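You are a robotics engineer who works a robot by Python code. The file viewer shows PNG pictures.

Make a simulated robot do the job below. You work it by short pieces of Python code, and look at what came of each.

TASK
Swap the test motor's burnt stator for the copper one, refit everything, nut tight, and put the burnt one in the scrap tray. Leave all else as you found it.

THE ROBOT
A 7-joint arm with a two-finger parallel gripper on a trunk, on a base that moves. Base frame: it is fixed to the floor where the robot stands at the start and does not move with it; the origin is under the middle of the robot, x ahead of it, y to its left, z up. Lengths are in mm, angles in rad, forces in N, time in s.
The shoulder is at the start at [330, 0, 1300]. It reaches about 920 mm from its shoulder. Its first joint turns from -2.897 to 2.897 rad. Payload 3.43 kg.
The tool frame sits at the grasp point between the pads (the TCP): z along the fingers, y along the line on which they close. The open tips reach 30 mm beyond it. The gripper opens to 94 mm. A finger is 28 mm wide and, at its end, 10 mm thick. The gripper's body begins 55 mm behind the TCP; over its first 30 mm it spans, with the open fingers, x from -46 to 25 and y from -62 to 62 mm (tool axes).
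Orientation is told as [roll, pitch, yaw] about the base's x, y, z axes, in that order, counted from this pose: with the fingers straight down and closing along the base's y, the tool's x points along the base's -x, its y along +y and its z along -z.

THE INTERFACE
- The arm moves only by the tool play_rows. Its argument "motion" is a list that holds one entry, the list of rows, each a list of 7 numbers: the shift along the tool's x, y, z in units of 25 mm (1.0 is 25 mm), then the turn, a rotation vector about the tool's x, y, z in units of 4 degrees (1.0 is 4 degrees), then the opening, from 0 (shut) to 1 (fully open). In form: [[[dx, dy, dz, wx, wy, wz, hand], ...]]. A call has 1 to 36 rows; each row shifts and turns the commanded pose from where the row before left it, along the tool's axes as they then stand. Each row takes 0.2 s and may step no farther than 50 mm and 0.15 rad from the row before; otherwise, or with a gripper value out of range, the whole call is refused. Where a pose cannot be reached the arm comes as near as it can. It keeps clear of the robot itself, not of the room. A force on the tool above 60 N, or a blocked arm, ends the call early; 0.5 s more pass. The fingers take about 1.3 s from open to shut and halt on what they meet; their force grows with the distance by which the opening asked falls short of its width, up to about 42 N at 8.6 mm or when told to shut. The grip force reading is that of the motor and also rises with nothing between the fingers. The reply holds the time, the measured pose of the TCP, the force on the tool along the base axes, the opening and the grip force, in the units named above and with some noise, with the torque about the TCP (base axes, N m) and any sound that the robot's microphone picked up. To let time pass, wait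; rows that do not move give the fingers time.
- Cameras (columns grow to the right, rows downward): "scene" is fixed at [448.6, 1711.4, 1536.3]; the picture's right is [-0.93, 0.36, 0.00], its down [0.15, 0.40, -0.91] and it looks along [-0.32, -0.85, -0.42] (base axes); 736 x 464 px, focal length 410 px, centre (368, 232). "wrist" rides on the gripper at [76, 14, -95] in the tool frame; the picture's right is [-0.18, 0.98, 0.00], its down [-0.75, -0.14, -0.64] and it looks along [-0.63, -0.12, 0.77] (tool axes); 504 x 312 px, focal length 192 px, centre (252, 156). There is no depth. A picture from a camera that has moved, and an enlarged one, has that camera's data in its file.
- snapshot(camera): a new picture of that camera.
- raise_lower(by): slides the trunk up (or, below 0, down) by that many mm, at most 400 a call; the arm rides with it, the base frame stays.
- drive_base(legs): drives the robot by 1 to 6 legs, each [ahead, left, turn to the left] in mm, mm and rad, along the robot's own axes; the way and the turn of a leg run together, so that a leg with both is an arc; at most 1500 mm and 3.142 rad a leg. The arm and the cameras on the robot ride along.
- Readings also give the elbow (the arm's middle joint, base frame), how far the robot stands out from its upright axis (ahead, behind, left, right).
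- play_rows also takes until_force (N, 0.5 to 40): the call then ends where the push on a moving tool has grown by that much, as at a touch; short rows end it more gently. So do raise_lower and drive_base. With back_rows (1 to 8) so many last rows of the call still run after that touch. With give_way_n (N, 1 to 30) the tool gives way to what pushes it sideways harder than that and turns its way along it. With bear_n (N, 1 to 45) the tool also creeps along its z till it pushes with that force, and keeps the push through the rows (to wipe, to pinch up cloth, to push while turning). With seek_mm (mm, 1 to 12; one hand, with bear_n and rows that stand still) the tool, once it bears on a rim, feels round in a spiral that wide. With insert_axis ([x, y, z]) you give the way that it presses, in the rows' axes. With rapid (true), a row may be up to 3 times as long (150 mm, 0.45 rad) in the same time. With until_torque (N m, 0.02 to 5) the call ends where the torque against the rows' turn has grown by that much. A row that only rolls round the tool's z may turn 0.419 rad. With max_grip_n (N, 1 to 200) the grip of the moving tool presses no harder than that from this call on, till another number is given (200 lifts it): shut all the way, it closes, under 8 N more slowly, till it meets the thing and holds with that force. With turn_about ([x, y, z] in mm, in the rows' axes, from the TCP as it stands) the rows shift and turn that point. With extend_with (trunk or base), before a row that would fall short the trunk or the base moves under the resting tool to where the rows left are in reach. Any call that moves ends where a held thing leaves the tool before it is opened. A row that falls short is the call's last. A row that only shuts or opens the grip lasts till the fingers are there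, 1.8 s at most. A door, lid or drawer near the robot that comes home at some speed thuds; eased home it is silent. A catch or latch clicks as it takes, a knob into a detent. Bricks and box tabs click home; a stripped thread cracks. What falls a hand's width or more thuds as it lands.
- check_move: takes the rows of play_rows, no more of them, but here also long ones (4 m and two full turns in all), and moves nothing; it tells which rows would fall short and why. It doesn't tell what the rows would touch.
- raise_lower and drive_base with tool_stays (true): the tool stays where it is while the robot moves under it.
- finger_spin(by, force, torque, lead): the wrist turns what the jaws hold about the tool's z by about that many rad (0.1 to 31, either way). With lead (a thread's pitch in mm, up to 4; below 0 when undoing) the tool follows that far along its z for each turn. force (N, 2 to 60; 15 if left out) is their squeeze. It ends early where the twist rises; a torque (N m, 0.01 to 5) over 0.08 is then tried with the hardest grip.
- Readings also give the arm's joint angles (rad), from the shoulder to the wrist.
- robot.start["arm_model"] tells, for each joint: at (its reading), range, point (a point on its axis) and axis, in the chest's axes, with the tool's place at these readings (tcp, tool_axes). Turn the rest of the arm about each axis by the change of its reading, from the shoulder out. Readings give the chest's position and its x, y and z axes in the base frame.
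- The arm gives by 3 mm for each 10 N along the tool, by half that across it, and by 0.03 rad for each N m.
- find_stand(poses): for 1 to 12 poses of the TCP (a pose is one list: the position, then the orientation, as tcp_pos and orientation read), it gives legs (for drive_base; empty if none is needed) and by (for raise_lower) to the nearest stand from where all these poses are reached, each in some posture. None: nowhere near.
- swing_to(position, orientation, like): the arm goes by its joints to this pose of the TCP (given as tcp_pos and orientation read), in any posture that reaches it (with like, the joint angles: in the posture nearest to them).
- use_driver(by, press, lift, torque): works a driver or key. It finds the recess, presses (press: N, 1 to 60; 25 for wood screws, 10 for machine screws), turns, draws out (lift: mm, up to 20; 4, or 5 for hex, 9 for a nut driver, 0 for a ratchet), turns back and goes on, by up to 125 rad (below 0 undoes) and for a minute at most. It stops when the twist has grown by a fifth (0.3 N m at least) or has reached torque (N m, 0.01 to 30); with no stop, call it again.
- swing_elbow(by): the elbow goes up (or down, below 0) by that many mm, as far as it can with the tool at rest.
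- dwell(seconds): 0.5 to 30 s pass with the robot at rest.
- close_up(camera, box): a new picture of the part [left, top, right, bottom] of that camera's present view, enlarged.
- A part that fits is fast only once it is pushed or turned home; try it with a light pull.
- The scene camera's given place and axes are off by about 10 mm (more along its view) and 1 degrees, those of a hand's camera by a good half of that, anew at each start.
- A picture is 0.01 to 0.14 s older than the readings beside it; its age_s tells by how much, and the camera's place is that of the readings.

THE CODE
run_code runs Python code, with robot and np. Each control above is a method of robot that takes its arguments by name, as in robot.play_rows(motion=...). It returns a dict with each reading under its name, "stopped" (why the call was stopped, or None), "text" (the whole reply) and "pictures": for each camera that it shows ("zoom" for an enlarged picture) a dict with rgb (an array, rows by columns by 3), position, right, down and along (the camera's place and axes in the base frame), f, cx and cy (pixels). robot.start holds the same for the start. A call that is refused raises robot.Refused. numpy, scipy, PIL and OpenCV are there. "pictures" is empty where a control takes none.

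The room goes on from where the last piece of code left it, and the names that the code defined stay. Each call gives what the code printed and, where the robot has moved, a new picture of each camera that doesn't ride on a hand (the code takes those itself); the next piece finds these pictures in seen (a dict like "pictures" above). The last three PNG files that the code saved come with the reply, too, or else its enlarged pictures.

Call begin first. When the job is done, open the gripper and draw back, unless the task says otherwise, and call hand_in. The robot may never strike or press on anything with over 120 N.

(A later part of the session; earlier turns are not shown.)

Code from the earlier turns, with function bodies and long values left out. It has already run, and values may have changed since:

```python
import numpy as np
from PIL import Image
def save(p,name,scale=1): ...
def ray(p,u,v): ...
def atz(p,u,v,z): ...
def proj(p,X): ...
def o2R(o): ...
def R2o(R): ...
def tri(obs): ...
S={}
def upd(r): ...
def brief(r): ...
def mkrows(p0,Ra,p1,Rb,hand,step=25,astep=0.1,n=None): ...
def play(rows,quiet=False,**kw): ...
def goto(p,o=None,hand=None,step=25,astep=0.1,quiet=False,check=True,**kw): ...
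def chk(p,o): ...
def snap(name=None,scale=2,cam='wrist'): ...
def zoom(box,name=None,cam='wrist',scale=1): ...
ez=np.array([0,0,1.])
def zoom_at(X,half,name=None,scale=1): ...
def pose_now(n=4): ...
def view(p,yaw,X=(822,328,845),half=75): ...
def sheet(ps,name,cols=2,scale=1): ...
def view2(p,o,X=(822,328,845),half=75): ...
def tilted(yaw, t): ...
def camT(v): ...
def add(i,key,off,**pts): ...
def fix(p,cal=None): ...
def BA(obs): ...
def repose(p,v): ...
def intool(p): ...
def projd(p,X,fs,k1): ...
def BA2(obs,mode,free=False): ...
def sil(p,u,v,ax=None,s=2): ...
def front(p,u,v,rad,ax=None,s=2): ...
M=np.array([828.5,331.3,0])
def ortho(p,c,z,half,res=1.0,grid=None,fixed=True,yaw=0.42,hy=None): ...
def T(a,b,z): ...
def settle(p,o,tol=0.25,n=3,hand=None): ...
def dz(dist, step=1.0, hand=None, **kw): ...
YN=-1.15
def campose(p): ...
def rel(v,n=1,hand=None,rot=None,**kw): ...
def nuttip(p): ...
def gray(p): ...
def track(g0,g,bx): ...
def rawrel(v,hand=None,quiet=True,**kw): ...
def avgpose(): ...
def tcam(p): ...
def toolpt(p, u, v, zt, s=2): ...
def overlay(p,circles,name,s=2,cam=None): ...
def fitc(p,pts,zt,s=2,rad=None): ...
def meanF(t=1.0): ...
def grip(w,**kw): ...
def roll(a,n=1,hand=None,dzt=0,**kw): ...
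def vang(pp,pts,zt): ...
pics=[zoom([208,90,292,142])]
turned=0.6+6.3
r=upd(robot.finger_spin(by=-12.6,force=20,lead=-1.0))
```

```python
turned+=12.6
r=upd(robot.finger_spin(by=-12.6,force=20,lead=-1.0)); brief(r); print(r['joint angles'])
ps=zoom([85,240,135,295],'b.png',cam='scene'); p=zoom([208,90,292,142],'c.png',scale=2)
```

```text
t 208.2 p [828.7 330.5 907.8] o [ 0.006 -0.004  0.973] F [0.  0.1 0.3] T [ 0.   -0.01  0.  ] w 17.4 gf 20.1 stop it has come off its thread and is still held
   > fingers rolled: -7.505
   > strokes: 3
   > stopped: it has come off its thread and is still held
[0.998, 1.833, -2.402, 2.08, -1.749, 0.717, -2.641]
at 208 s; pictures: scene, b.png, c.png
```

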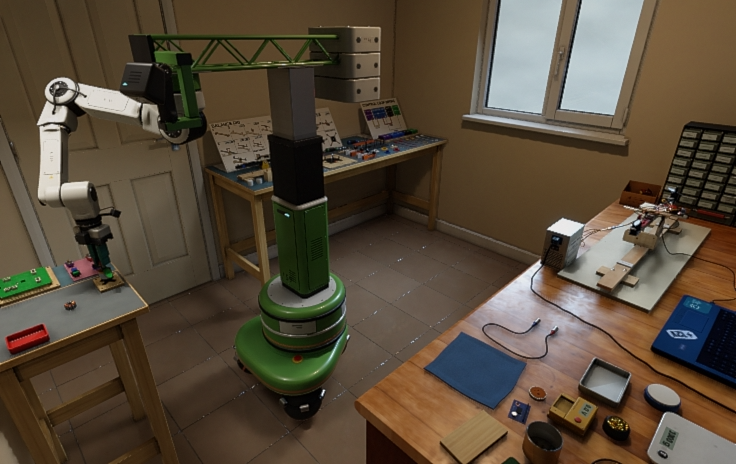

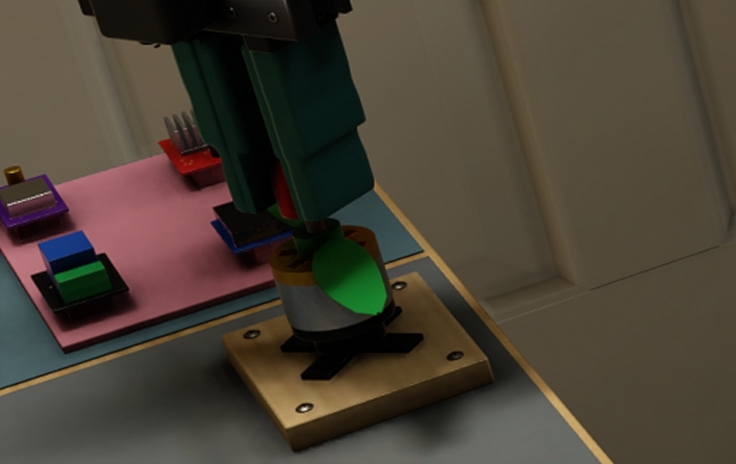

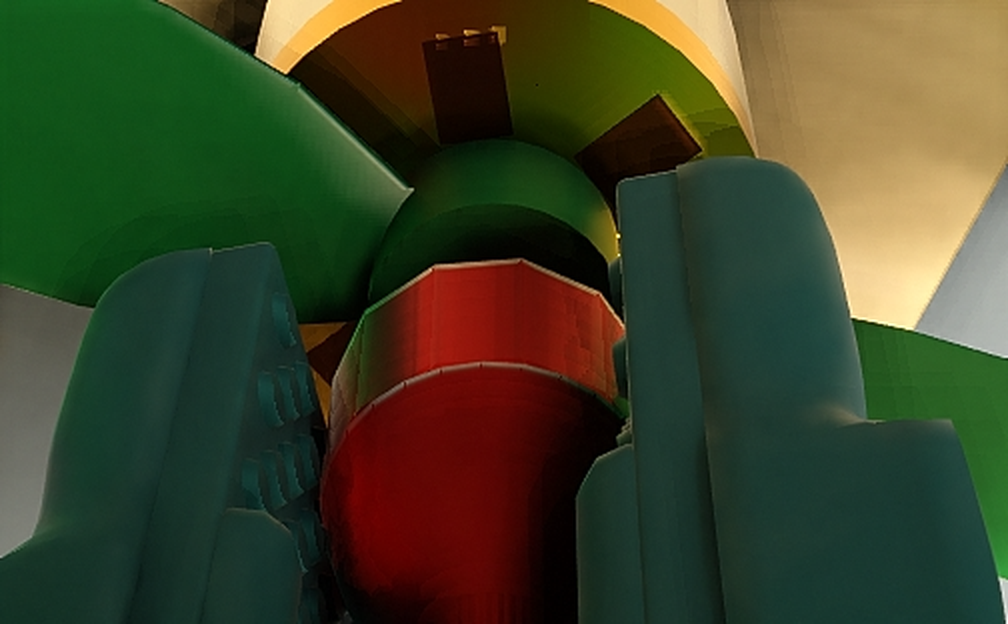

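```python
turned+=7.5
S['hand']=0.0
r=dz(24,2,until_force=6,max_grip_n=20)
p=zoom([208,70,292,142],'a.png',scale=2)
if not r['stopped']:
    goto(T(20,140,935),[0,0,0.42],quiet=True)
    goto(T(20,140,850),[0,0,YN],quiet=True); print(avgpose())
    p=zoom([208,90,292,142],'b.png',scale=2); ps=zoom([60,260,150,320],'c.png',cam='scene')
```

```text
t 211.4 p [828.5 330.1 931.3] o [ 0.006 -0.002  0.973] F [0.5 0.9 0.1] T [0.02 0.   0.01] w 17.4 gf 19.8 stop None
   > joints allow a turn about the tool's z of: [6.283, -0.349]
(array([789.83595164, 467.60712237, 851.97430764]), array([ 0.00211116,  0.00004195, -1.14621188]))
at 217 s; pictures: scene, a.png, b.png, c.png
```

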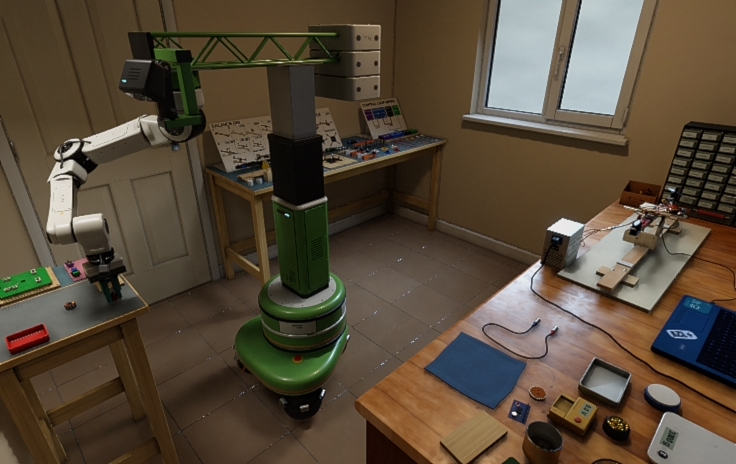

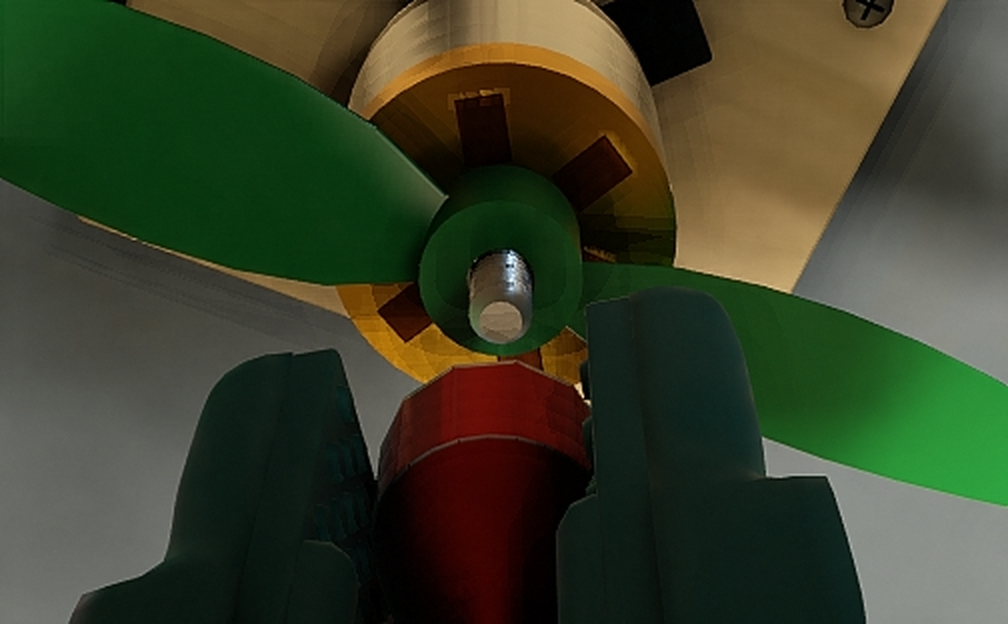

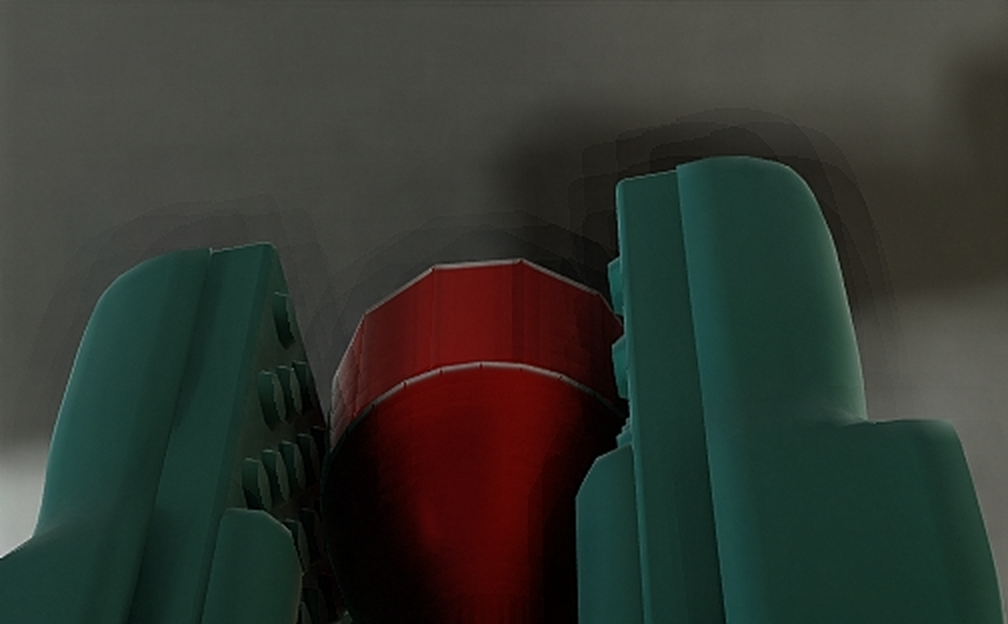

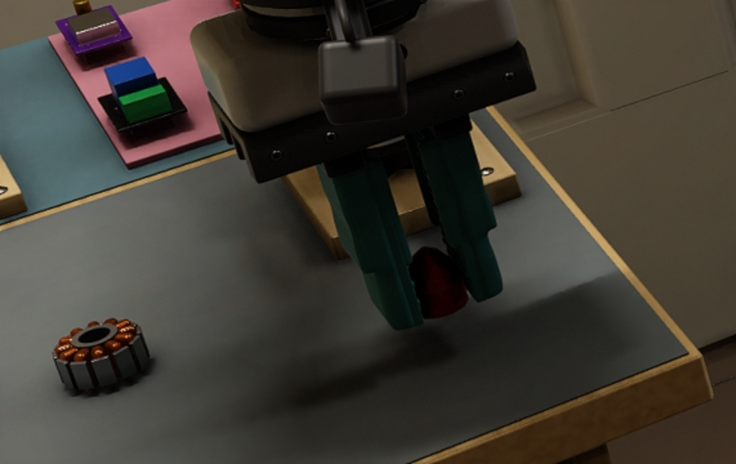

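```python
dz(-10,5,quiet=True)
r=dz(-14,0.5,until_force=2.5)
print(avgpose()); NUTP=S['p'].copy(); NUTR=S['R'].copy()
if r['stopped']:
    grip(30); pn=zoom([208,90,292,142],'a.png',scale=2)
    dz(60,10); ps=zoom([60,260,150,320],'c.png',cam='scene')
```

```text
t 223.0 p [789.7 467.6 832.7] o [ 0.001 -0.002 -1.147] F [ 0.  -0.9  1. ] T [-0.02  0.    0.02] w 17.4 gf 20.5 stop stopped in row 22: the force on the tool changed by as much as was asked; the commanded pose now lies on the row's line, as far along as the tool got
   > joints allow a turn about the tool's z of: [4.189, -2.967]
   > stopped in row 22: the force on the tool changed by as much as was asked; the commanded pose now lies on the row's line, as far along as the tool got
(array([789.34076353, 467.69425158, 832.76155104]), array([ 0.00235652, -0.00001962, -1.14633264]))
t 224.2 p [789.9 467.6 832.3] o [ 0.001  0.    -1.147] F [ 0.1 -0.1 -1.1] T [0.   0.03 0.02] w 30.5 gf 0.0 stop None
   > mean force: [-0.05, -0.28, 0.47]
   > joints allow a turn about the tool's z of: [4.189, -2.967]
t 225.9 p [787.6 467.9 892.4] o [ 0.001  0.    -1.147] F [-0.5  0.3 -0.3] T [ 0.01 -0.02  0.03] w 30.5 gf 0.1 stop None
   > joints allow a turn about the tool's z of: [3.84, -2.967]
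at 226 s; pictures: scene, a.png, c.png
```

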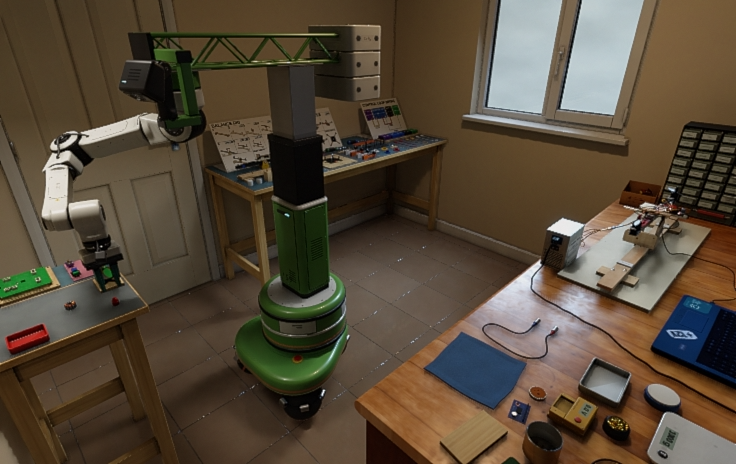

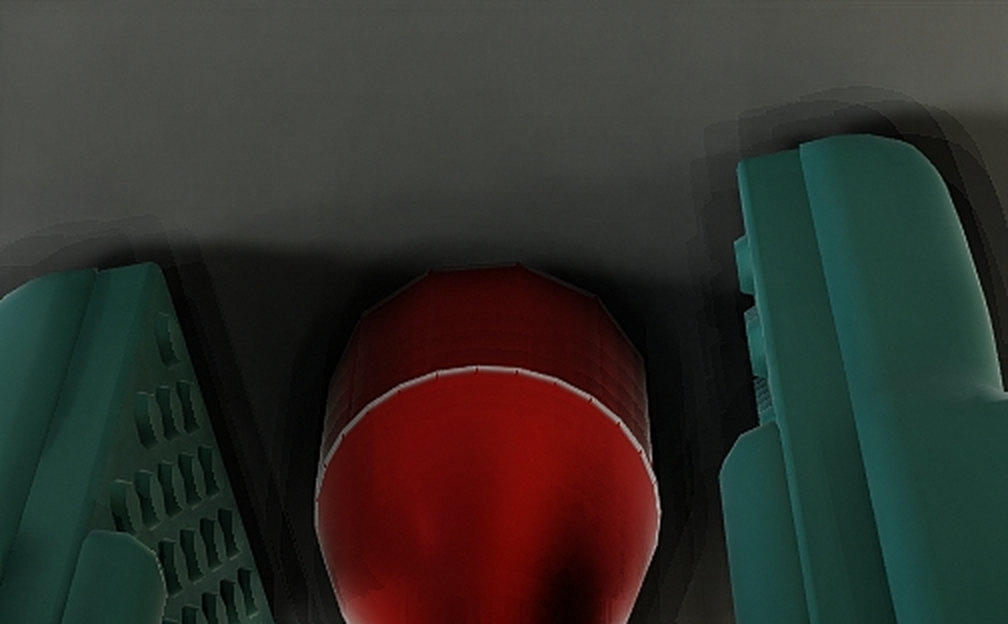

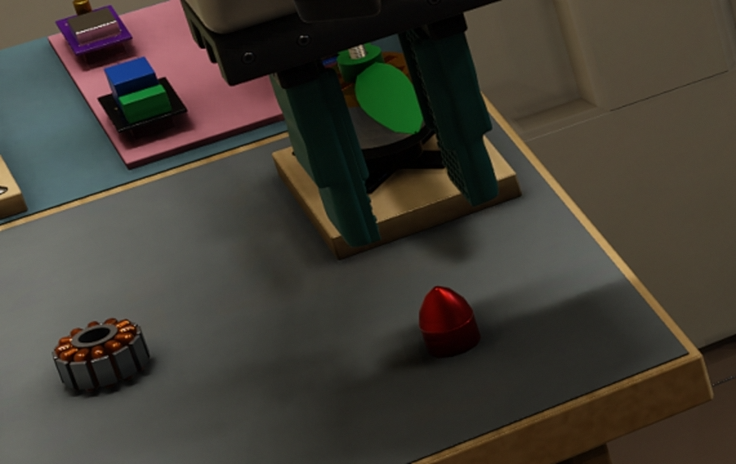

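```python
goto(T(20,140,925),[0,0,YN],quiet=True)
goto(M+[0,0,915],[0,0,YN],quiet=True); print(avgpose())
p=zoom([208,70,292,142],'a.png',scale=2); pf=snap()
Image.fromarray(ortho(pf,M,860,85,0.2,10,hy=85)).save('b.png')
```

```text
(array([827.87097647, 329.62987702, 915.45732205]), array([ 0.00384084,  0.00123393, -1.15483201]))
at 229 s; pictures: scene, a.png, b.png
```

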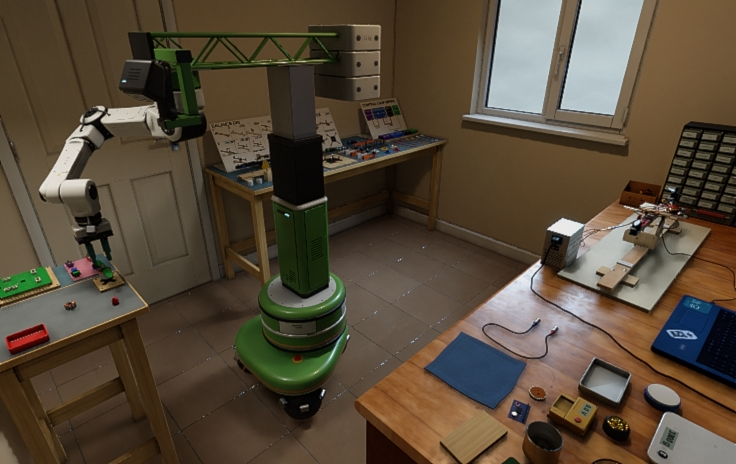

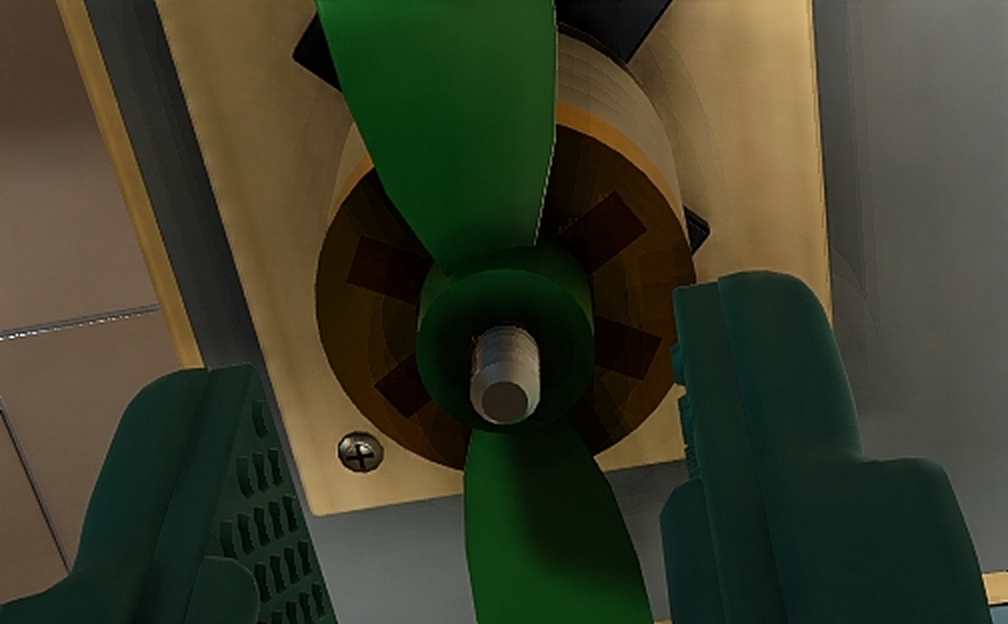

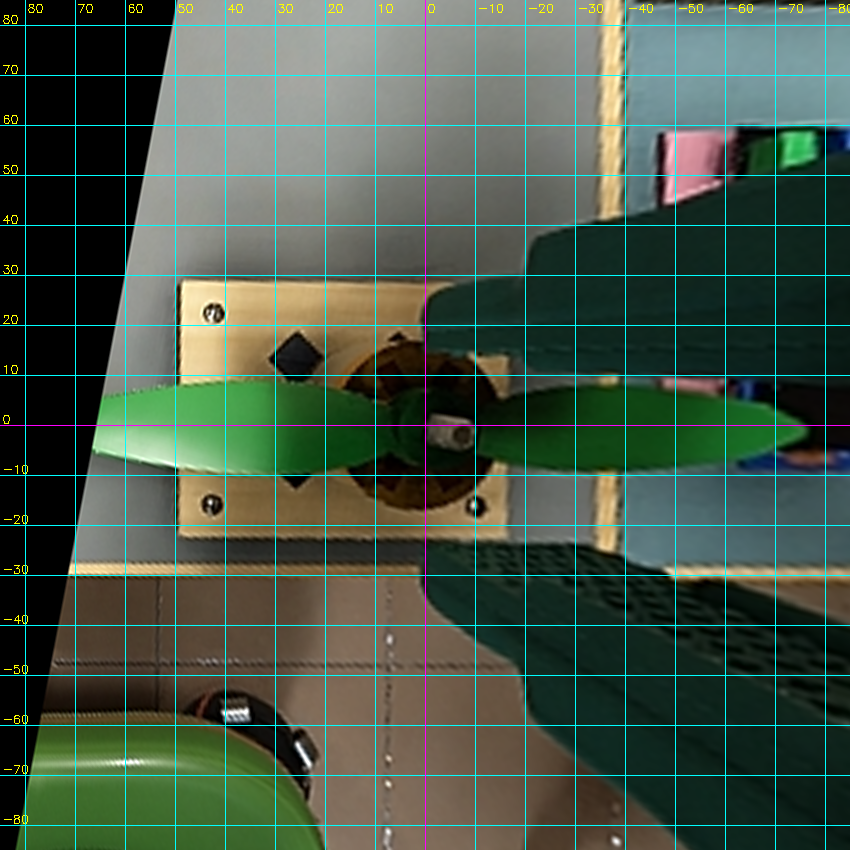

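```python
h=S['p'][2]
c,e=fitc(p,[(418,350),(595,345),(505,268),(505,432),(440,297),(572,294)],h-864.2); print(c,e)
for zt in (872,874,876): print(zt,fitc(p,[(483,401),(528,401),(505,381),(505,422)],h-zt))
print(fitc(p,[(316,310),(330,220),(600,142),(660,192),(694,280),(330,375),(400,445),(620,447)],h-854.8))
print(S['p']+S['R']@np.array([c[0],c[1],h-864.2]))
rows=mkrows(S['p'],S['R'],S['p']+S['R']@np.array([c[0],c[1],0])+(887.5-h)*ez,o2R([0,0,YN]),S['hand'],n=6)
r=play(rows,until_force=4); print(avgpose())
p=zoom([208,90,292,142]); h=S['p'][2]
overlay(p,[([0,0,h-864.2],8),([0,0,h-854.8],17.4)],'a.png'); 
ps=zoom([85,240,135,295],'b.png',cam='scene')
```

```text
[0.52 0.77 7.79] [ 0.03 -0.04  0.02  0.01 -0.06  0.05]
872 (array([-0.12,  0.59,  1.91]), array([-0.01, -0.01,  0.01,  0.01]))
874 (array([0.91, 0.81, 1.88]), array([-0.01, -0.01,  0.01,  0.01]))
876 (array([1.94, 1.03, 1.85]), array([-0.01, -0.01,  0.01,  0.01]))
(array([ 0.12,  0.46, 17.68]), array([-0.17,  0.16, -0.01,  0.02, -0.19,  0.22, -0.31,  0.28]))
[828.51972156 330.55406882 864.20401618]
t 230.6 p [829.7 330.7 886.7] o [ 0.005  0.001 -1.148] F [0.  0.8 0. ] T [-0.01  0.    0.02] w 30.4 gf 0.1 stop None
   > joints allow a turn about the tool's z of: [4.363, -2.618]
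(array([829.49251988, 330.65749986, 886.57415922]), array([ 0.00345594,  0.0005048 , -1.14705976]))
at 231 s; pictures: scene, a.png, b.png
```

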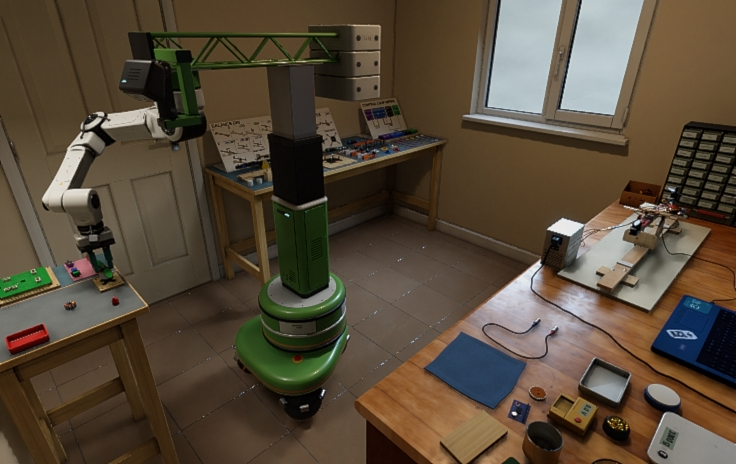

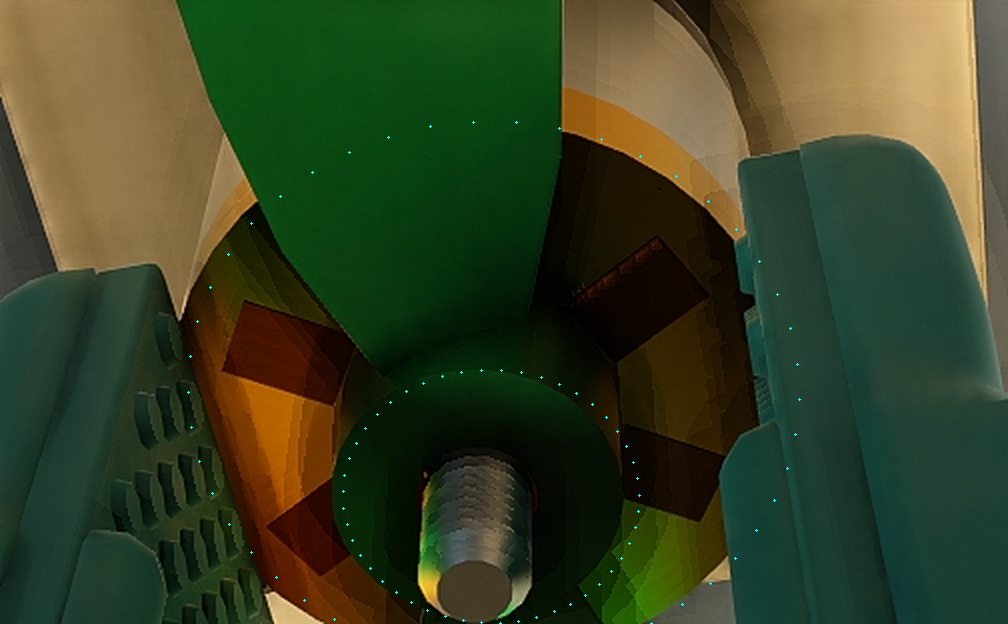

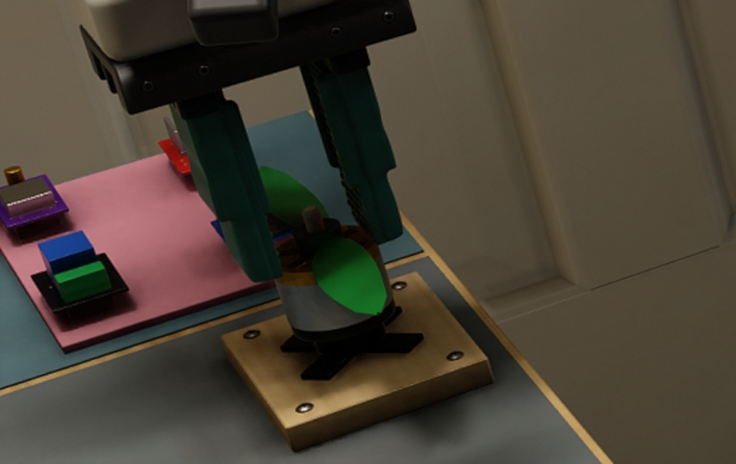

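```python
rawrel([0,-0.8,0]); F0=meanF()
grip(0,max_grip_n=15); F=meanF(); print('F tool',S['R'].T@(F-F0)); print(avgpose()); PROP0=S['p'].copy(); PROPR=S['R'].copy()
pp0=zoom([208,90,292,142],'a.png',scale=2)
r=dz(32,1.0,until_force=6); print(avgpose())
pp1=zoom([208,70,292,142],'b.png',scale=2); ps=zoom([85,240,135,295],'c.png',cam='scene')
```

```text
t 234.3 p [828.4 330.1 886.3] o [-0.003 -0.004 -1.146] F [0.1 0.3 2. ] T [ 0.02  0.   -0.01] w 15.4 gf 12.1 stop None
   > mean force: [0.02, -0.21, 1.05]
   > joints allow a turn about the tool's z of: [4.363, -2.618]
F tool [-0.09355903 -0.78992006 -0.25568145]
(array([829.00301934, 330.96019915, 885.49202482]), array([-0.00306874, -0.00243258, -1.14611715]))
t 242.6 p [829.6 329.1 917.1] o [-0.003 -0.004 -1.146] F [-0.4  0.7 -0.1] T [-0.05 -0.02  0.01] w 15.4 gf 12.7 stop None
   > joints allow a turn about the tool's z of: [4.189, -2.443]
(array([828.58866981, 329.14821819, 917.55830069]), array([-0.00383096, -0.00331919, -1.14617428]))
at 243 s; pictures: scene, a.png, b.png, c.png
```

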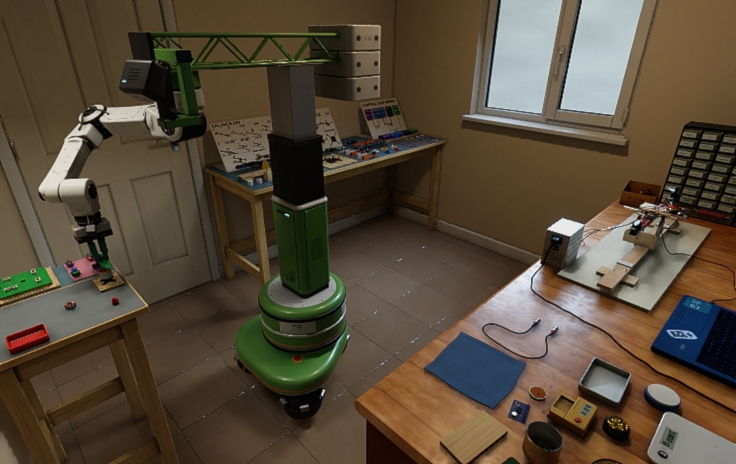

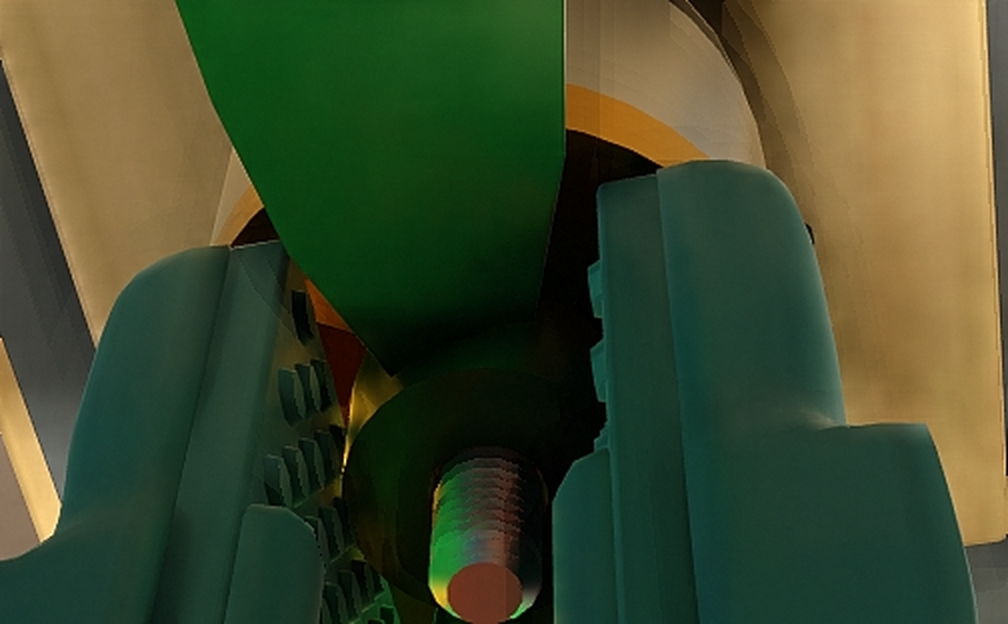

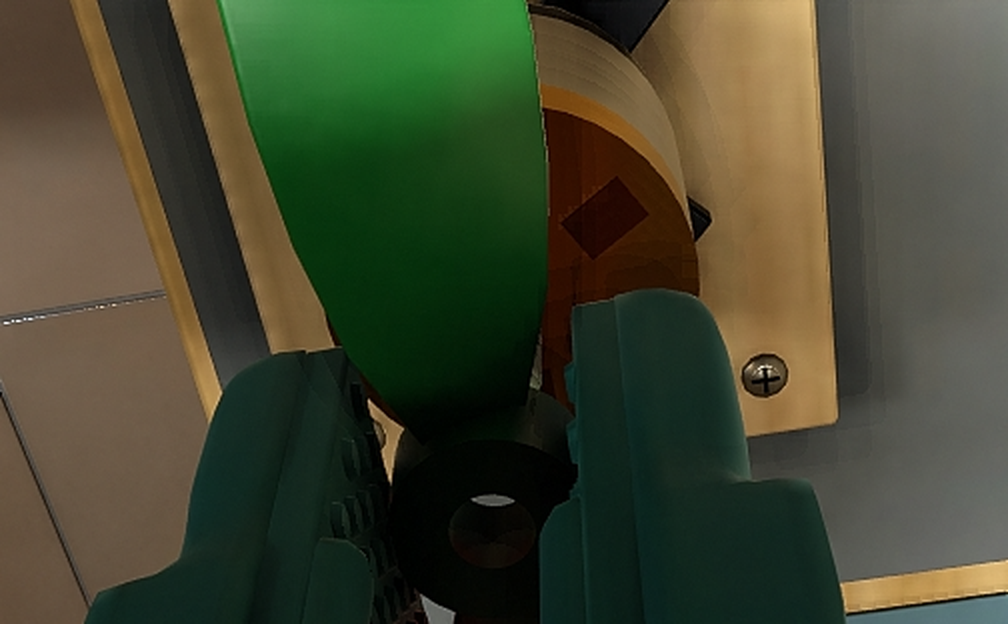

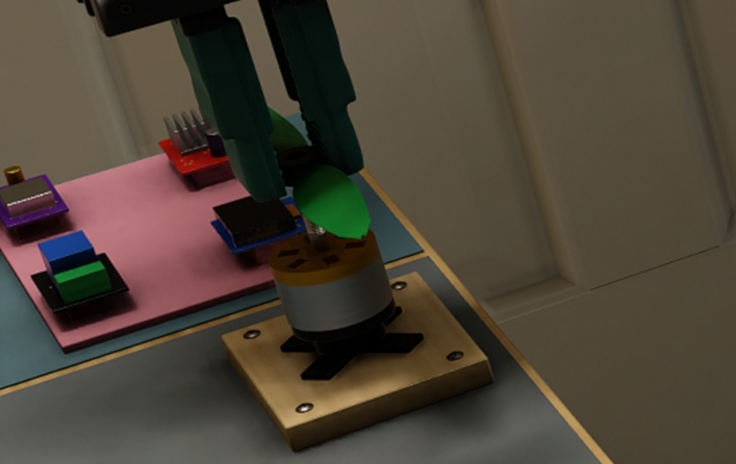

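```python
goto(M+[0,0,930],[0,0,YN],quiet=True)
chk(T(200,20,830),[0,0,YN])
goto(T(200,20,930),[0,0,YN],step=15,quiet=True)
goto(T(200,20,843),[0,0,YN],step=15,quiet=True); print(avgpose(),S['r']['joint angles'])
r=dz(-16,0.5,until_force=2.5)
print(avgpose()); PROPP=S['p'].copy(); PROPPR=S['R'].copy()
ps=zoom([0,260,120,340],'c.png',cam='scene'); pp2=zoom([208,90,292,142],'a.png',scale=2)
```

```text
every row is in reach
(array([1002.81628528,  430.2564489 ,  839.75026456]), array([-0.00612335, -0.00352017, -1.14618805])) [0.843, 1.34, -2.0, 1.288, -1.691, 1.108, -1.038]
t 254.4 p [1002.1  431.2  829.8] o [-0.005 -0.003 -1.146] F [0.3 0.4 0.1] T [0.04 0.03 0.01] w 15.4 gf 12.2 stop stopped in row 24: the force on the tool changed by as much as was asked; the commanded pose now lies on the row's line, as far along as the tool got
   > joints allow a turn about the tool's z of: [4.538, -1.92]
   > stopped in row 24: the force on the tool changed by as much as was asked; the commanded pose now lies on the row's line, as far along as the tool got
(array([1001.65929551,  430.80500677,  830.5212336 ]), array([-0.00531619, -0.00270857, -1.14613524]))
at 255 s; pictures: scene, c.png, a.png
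```

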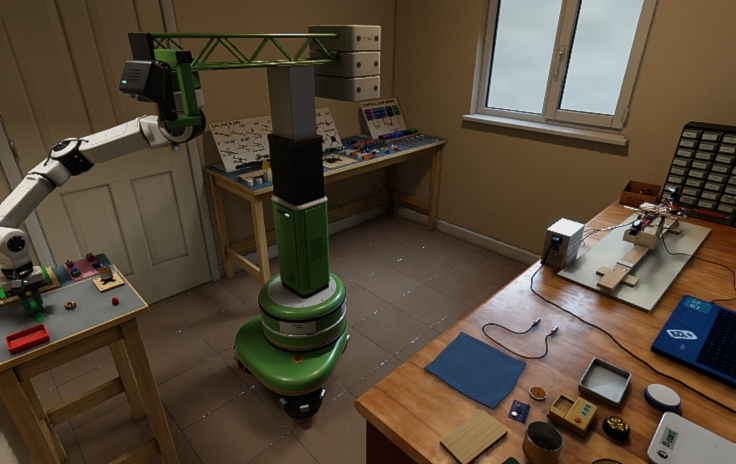

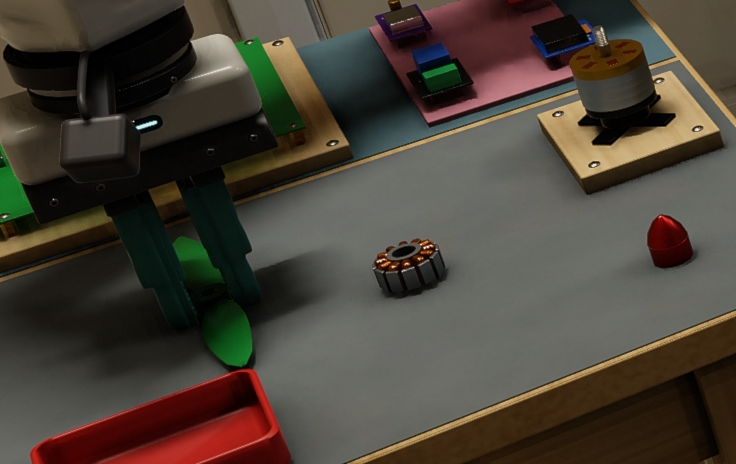

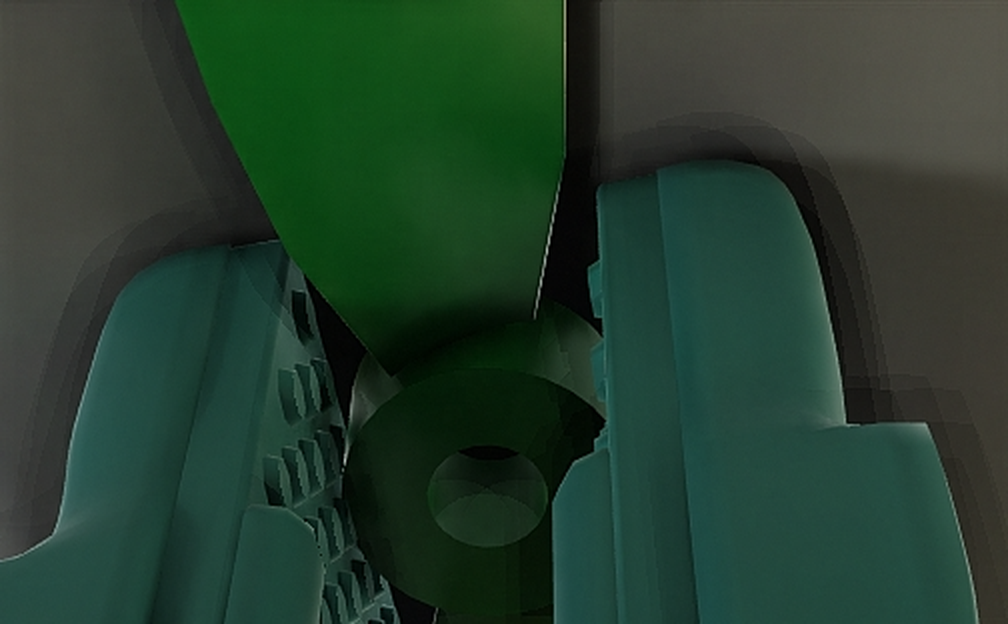

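```python
grip(28); pp3=zoom([208,90,292,142],'a.png',scale=2)
dz(90,15,quiet=True)
M=np.array([828.8,330.8,0])
goto(M+[0,0,920],[0,0,YN],hand=50/94,quiet=True); print(avgpose())
p=zoom([208,70,292,142],'b.png',scale=2); h=S['p'][2]
ps=zoom([0,260,120,340],'c.png',cam='scene')
```

```text
t 255.7 p [1002.   431.1  829.9] o [-0.005 -0.003 -1.146] F [-1.3  0.   1.1] T [0.   0.05 0.  ] w 28.1 gf 0.0 stop None
   > mean force: [-1.02, -0.39, 1.0]
   > joints allow a turn about the tool's z of: [4.538, -1.92]
(array([828.24903661, 331.03262151, 919.22481966]), array([ 0.00327884, -0.00405536, -1.15336804]))
at 260 s; pictures: scene, a.png, b.png, c.png
```

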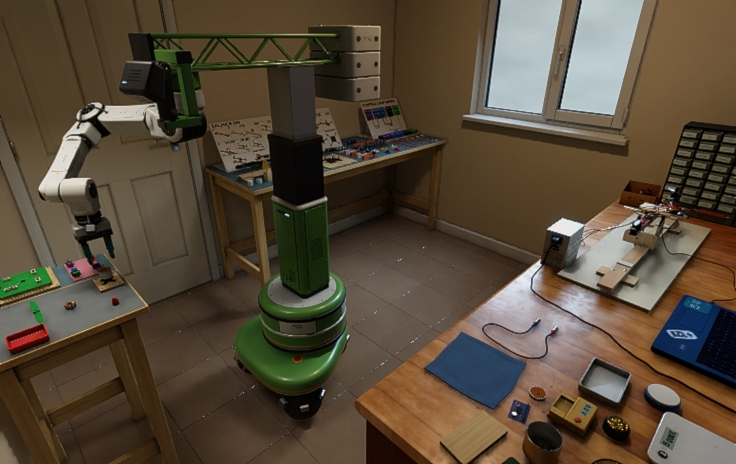

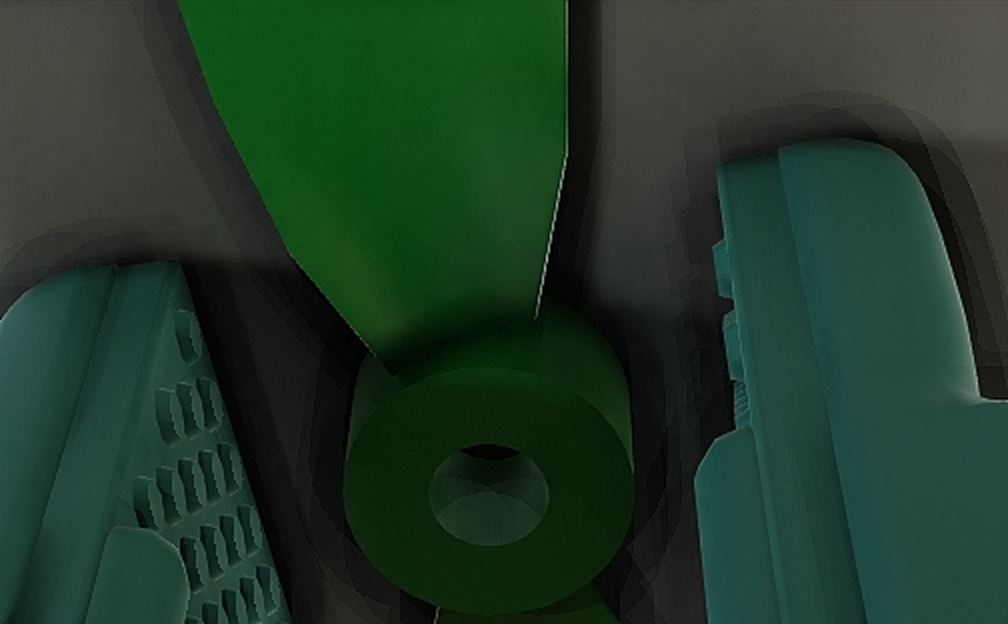

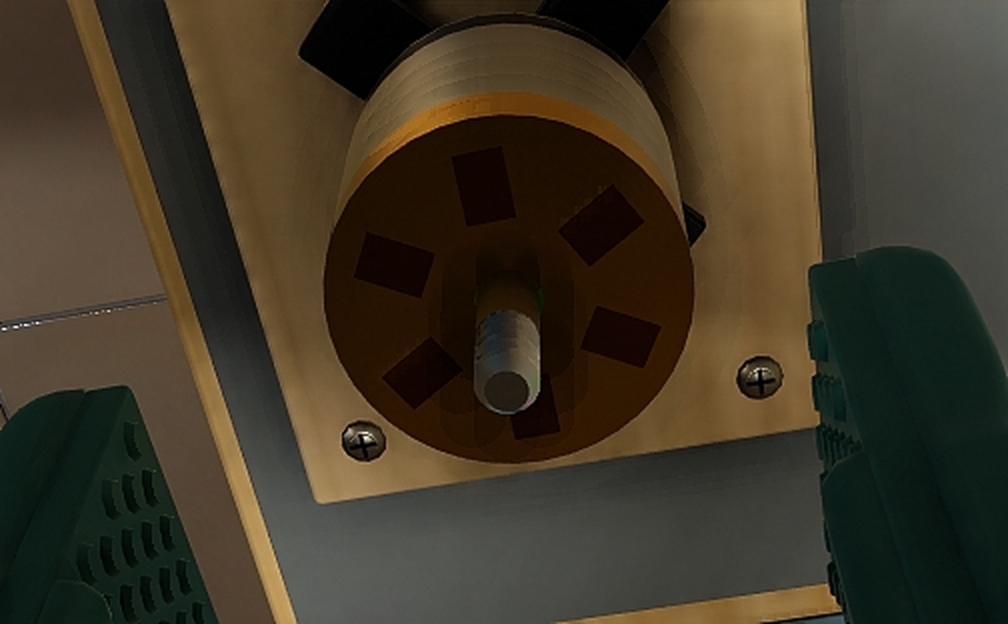

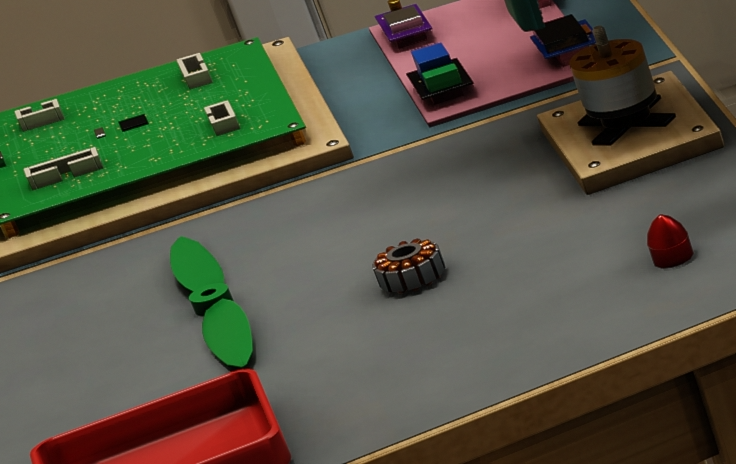

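```python
c,e=fitc(p,[(324,290),(694,285),(508,114),(512,463),(370,172),(650,180),(385,415),(640,412)],h-854.8); print(c,e)
print(S['p']+S['R']@np.array([c[0],c[1],h-854.8]))
for zt in (872,874,876): print(zt,fitc(p,[(485,391),(529,391),(507,371),(507,411)],h-zt))
rows=mkrows(S['p'],S['R'],S['p']+S['R']@np.array([c[0],c[1],0])+(867-h)*ez,o2R([0,0,YN]),S['hand'],n=10)
r=play(rows,until_force=4); print(avgpose())
p=zoom([198,90,302,182]); h=S['p'][2]
overlay(p,[([0,0,h-854.8],17.5),([0,0,h-874],1.9)],'a.png'); 
ps=zoom([85,240,135,295],'b.png',cam='scene')
```

```text
[-0.57  0.61 17.36] [ 0.05  0.09  0.02  0.04  0.06 -0.16 -0.14  0.04]
[829.33675394 330.60568393 854.80518769]
872 (array([-1.08,  0.5 ,  1.91]), array([-0., -0.,  0.,  0.]))
874 (array([-0.07,  0.71,  1.88]), array([-0., -0.,  0.,  0.]))
876 (array([0.94, 0.93, 1.85]), array([-0., -0.,  0.,  0.]))
t 262.5 p [829.5 333.  867.2] o [-0.005  0.004 -1.152] F [ 0.3 -0.1  0.7] T [0.02 0.   0.02] w 50.2 gf 0.1 stop None
   > joints allow a turn about the tool's z of: [4.363, -2.618]
(array([829.17183146, 332.8799501 , 866.90173134]), array([-0.00324833,  0.0028756 , -1.15179629]))
at 263 s; pictures: scene, a.png, b.png
```

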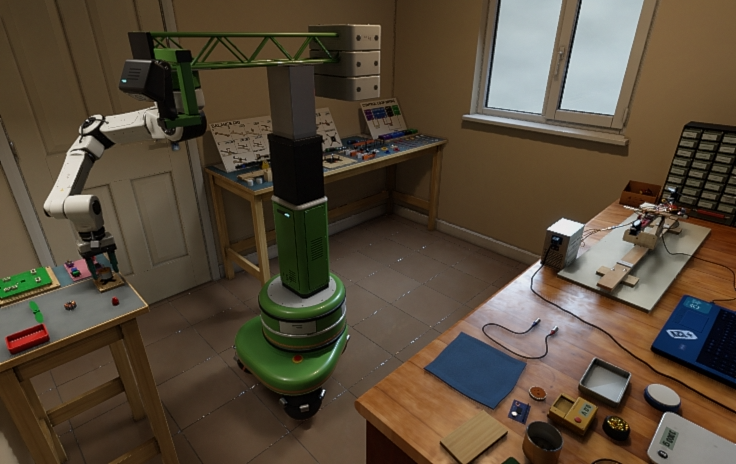

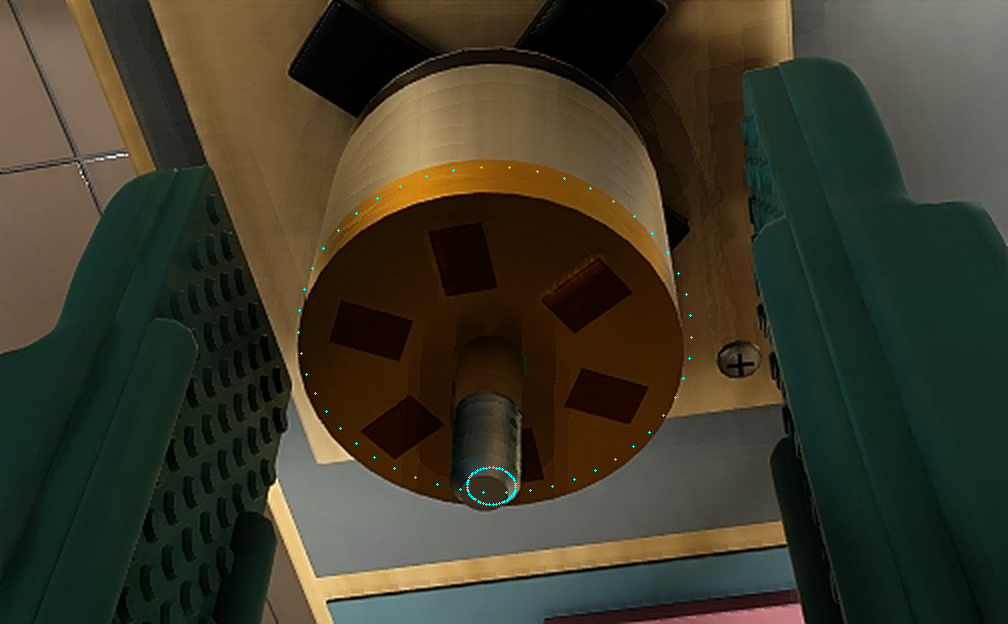

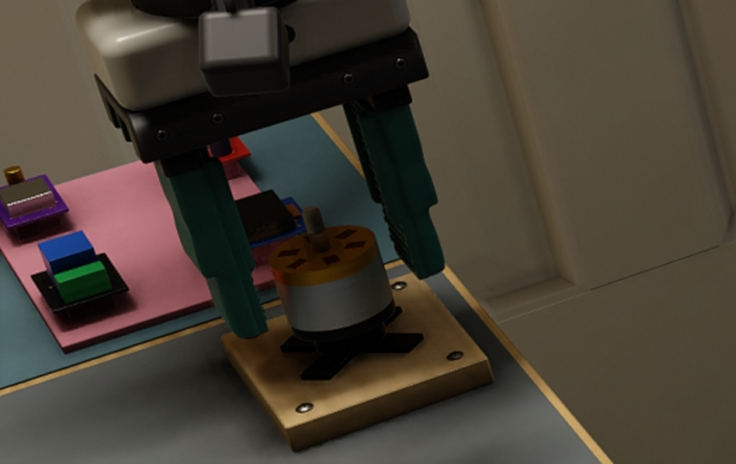

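```python
print(fitc(p,[(299,345),(684,350),(500,193),(540,503),(360,247),(630,250),(360,455),(640,450)],h-854.8))
rawrel([-1.7,-0.5,0]); F0=meanF()
grip(0,max_grip_n=30); F=meanF(); print('F tool',S['R'].T@(F-F0)); print(avgpose()); BELL0=S['p'].copy(); BELLR=S['R'].copy()
pb0=zoom([198,90,302,182],'a.png',scale=2)
for i in range(4):
    r=dz(2,1.0,until_force=20)
    if r['stopped']: break
ps=zoom([85,240,135,295],'c.png',cam='scene')
```

```text
(array([-2.2 , -0.54, 17.04]), array([ 0.5 ,  0.11,  0.36,  0.18, -0.44, -0.29, -0.36, -0.06]))
t 266.2 p [828.6 330.1 868.9] o [-0.005  0.004 -1.152] F [-0.4 -0.7  1.3] T [ 0.   -0.03 -0.04] w 34.6 gf 25.2 stop None
   > mean force: [-0.26, -0.17, 0.39]
   > joints allow a turn about the tool's z of: [4.363, -2.618]
F tool [ 0.43606296 -0.28571172 -1.34685482]
(array([828.61264067, 331.17979752, 868.88571993]), array([-0.00498821,  0.00386565, -1.15250344]))
t 268.5 p [829.2 330.5 870.3] o [-0.005  0.004 -1.152] F [ 0.2  0.6 -0.8] T [ 0.01 -0.03 -0.01] w 34.8 gf 24.5 stop None
   > joints allow a turn about the tool's z of: [4.363, -2.618]
t 269.1 p [828.4 330.1 870.3] o [-0.005  0.004 -1.152] F [-1.2  0.2 -1. ] T [-0.01  0.    0.01] w 34.8 gf 25.2 stop None
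   > joints allow a turn about the tool's z of: [4.363, -2.618]
t 269.8 p [829.5 330.5 874.5] o [-0.005  0.004 -1.152] F [-0.2  1.3 -0.3] T [ 0.07 -0.01 -0.01] w 34.8 gf 25.6 stop None
   > joints allow a turn about the tool's z of: [4.363, -2.618]
t 270.4 p [829.1 330.7 874.3] o [-0.003  0.004 -1.151] F [ 0.5  1.4 -0.2] T [0.04 0.01 0.02] w 34.8 gf 25.2 stop None
   > joints allow a turn about the tool's z of: [4.363, -2.618]
at 270 s; pictures: scene, a.png, c.png
```

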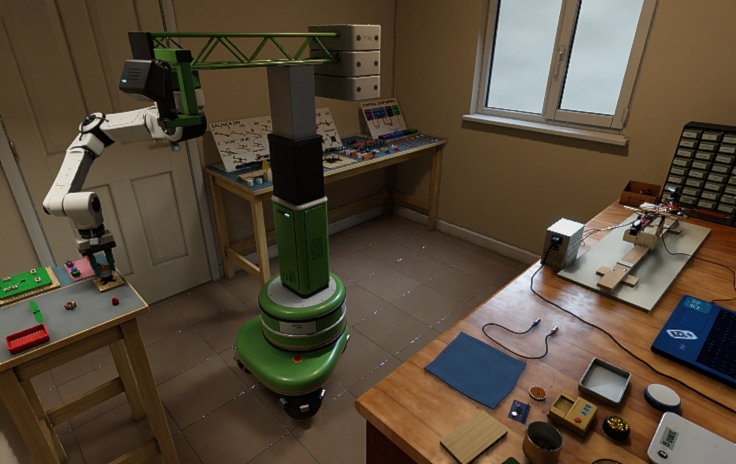

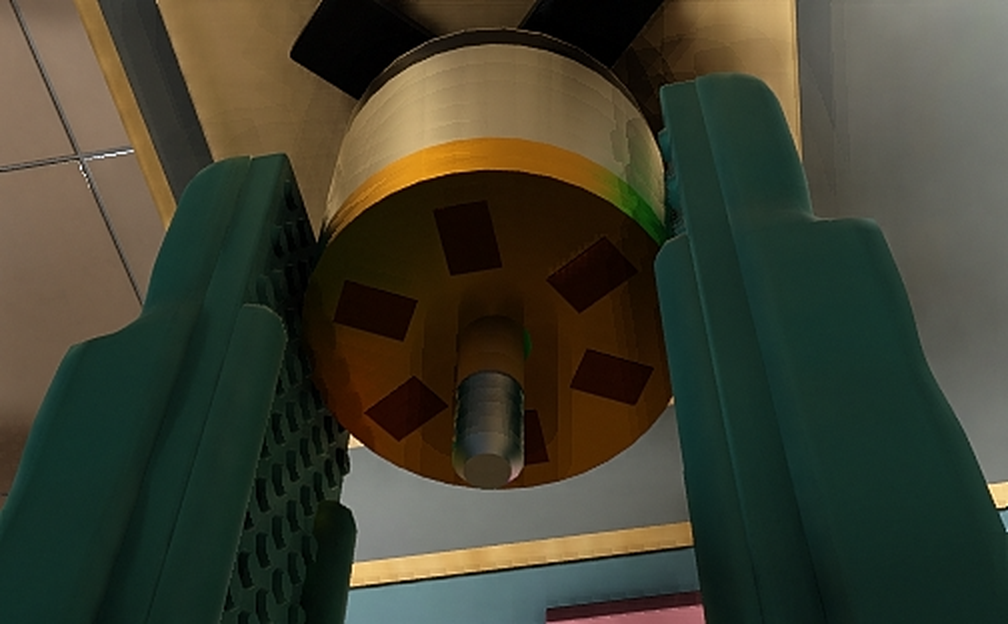

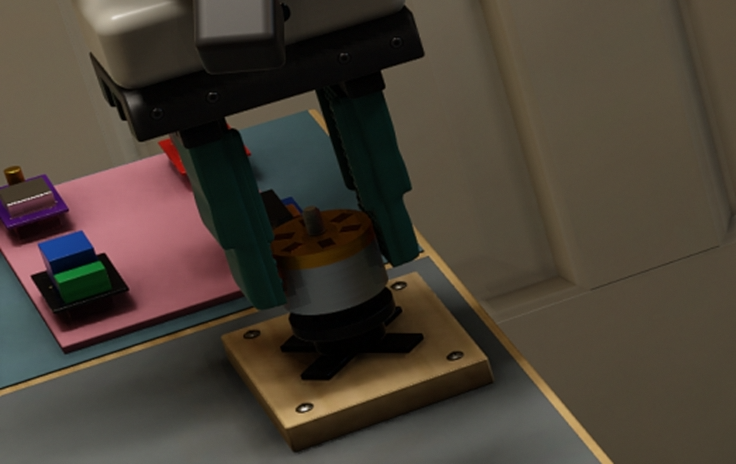

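```python
r=dz(24,1.0,until_force=8)
ps=zoom([85,240,135,295],'a.png',cam='scene')
if not r['stopped']:
    r=dz(34,1.5,until_force=8)
print(avgpose())
pb1=zoom([198,60,302,182],'b.png',scale=2);ps=zoom([85,240,135,295],'c.png',cam='scene')
```

```text
t 275.5 p [829.4 330.7 899.4] o [-0.005  0.004 -1.152] F [-0.1  0.   0.1] T [0.02 0.05 0.03] w 34.8 gf 25.3 stop None
   > joints allow a turn about the tool's z of: [4.189, -2.443]
t 280.5 p [829.3 330.7 933.5] o [-0.005  0.004 -1.152] F [-0.6 -0.2  0.2] T [ 0.    0.05 -0.01] w 34.8 gf 25.2 stop None
   > joints allow a turn about the tool's z of: [4.189, -2.443]
(array([829.43157602, 330.64245547, 933.52334532]), array([-0.0044466 ,  0.00390083, -1.15284688]))
at 281 s; pictures: scene, a.png, b.png, c.png
```

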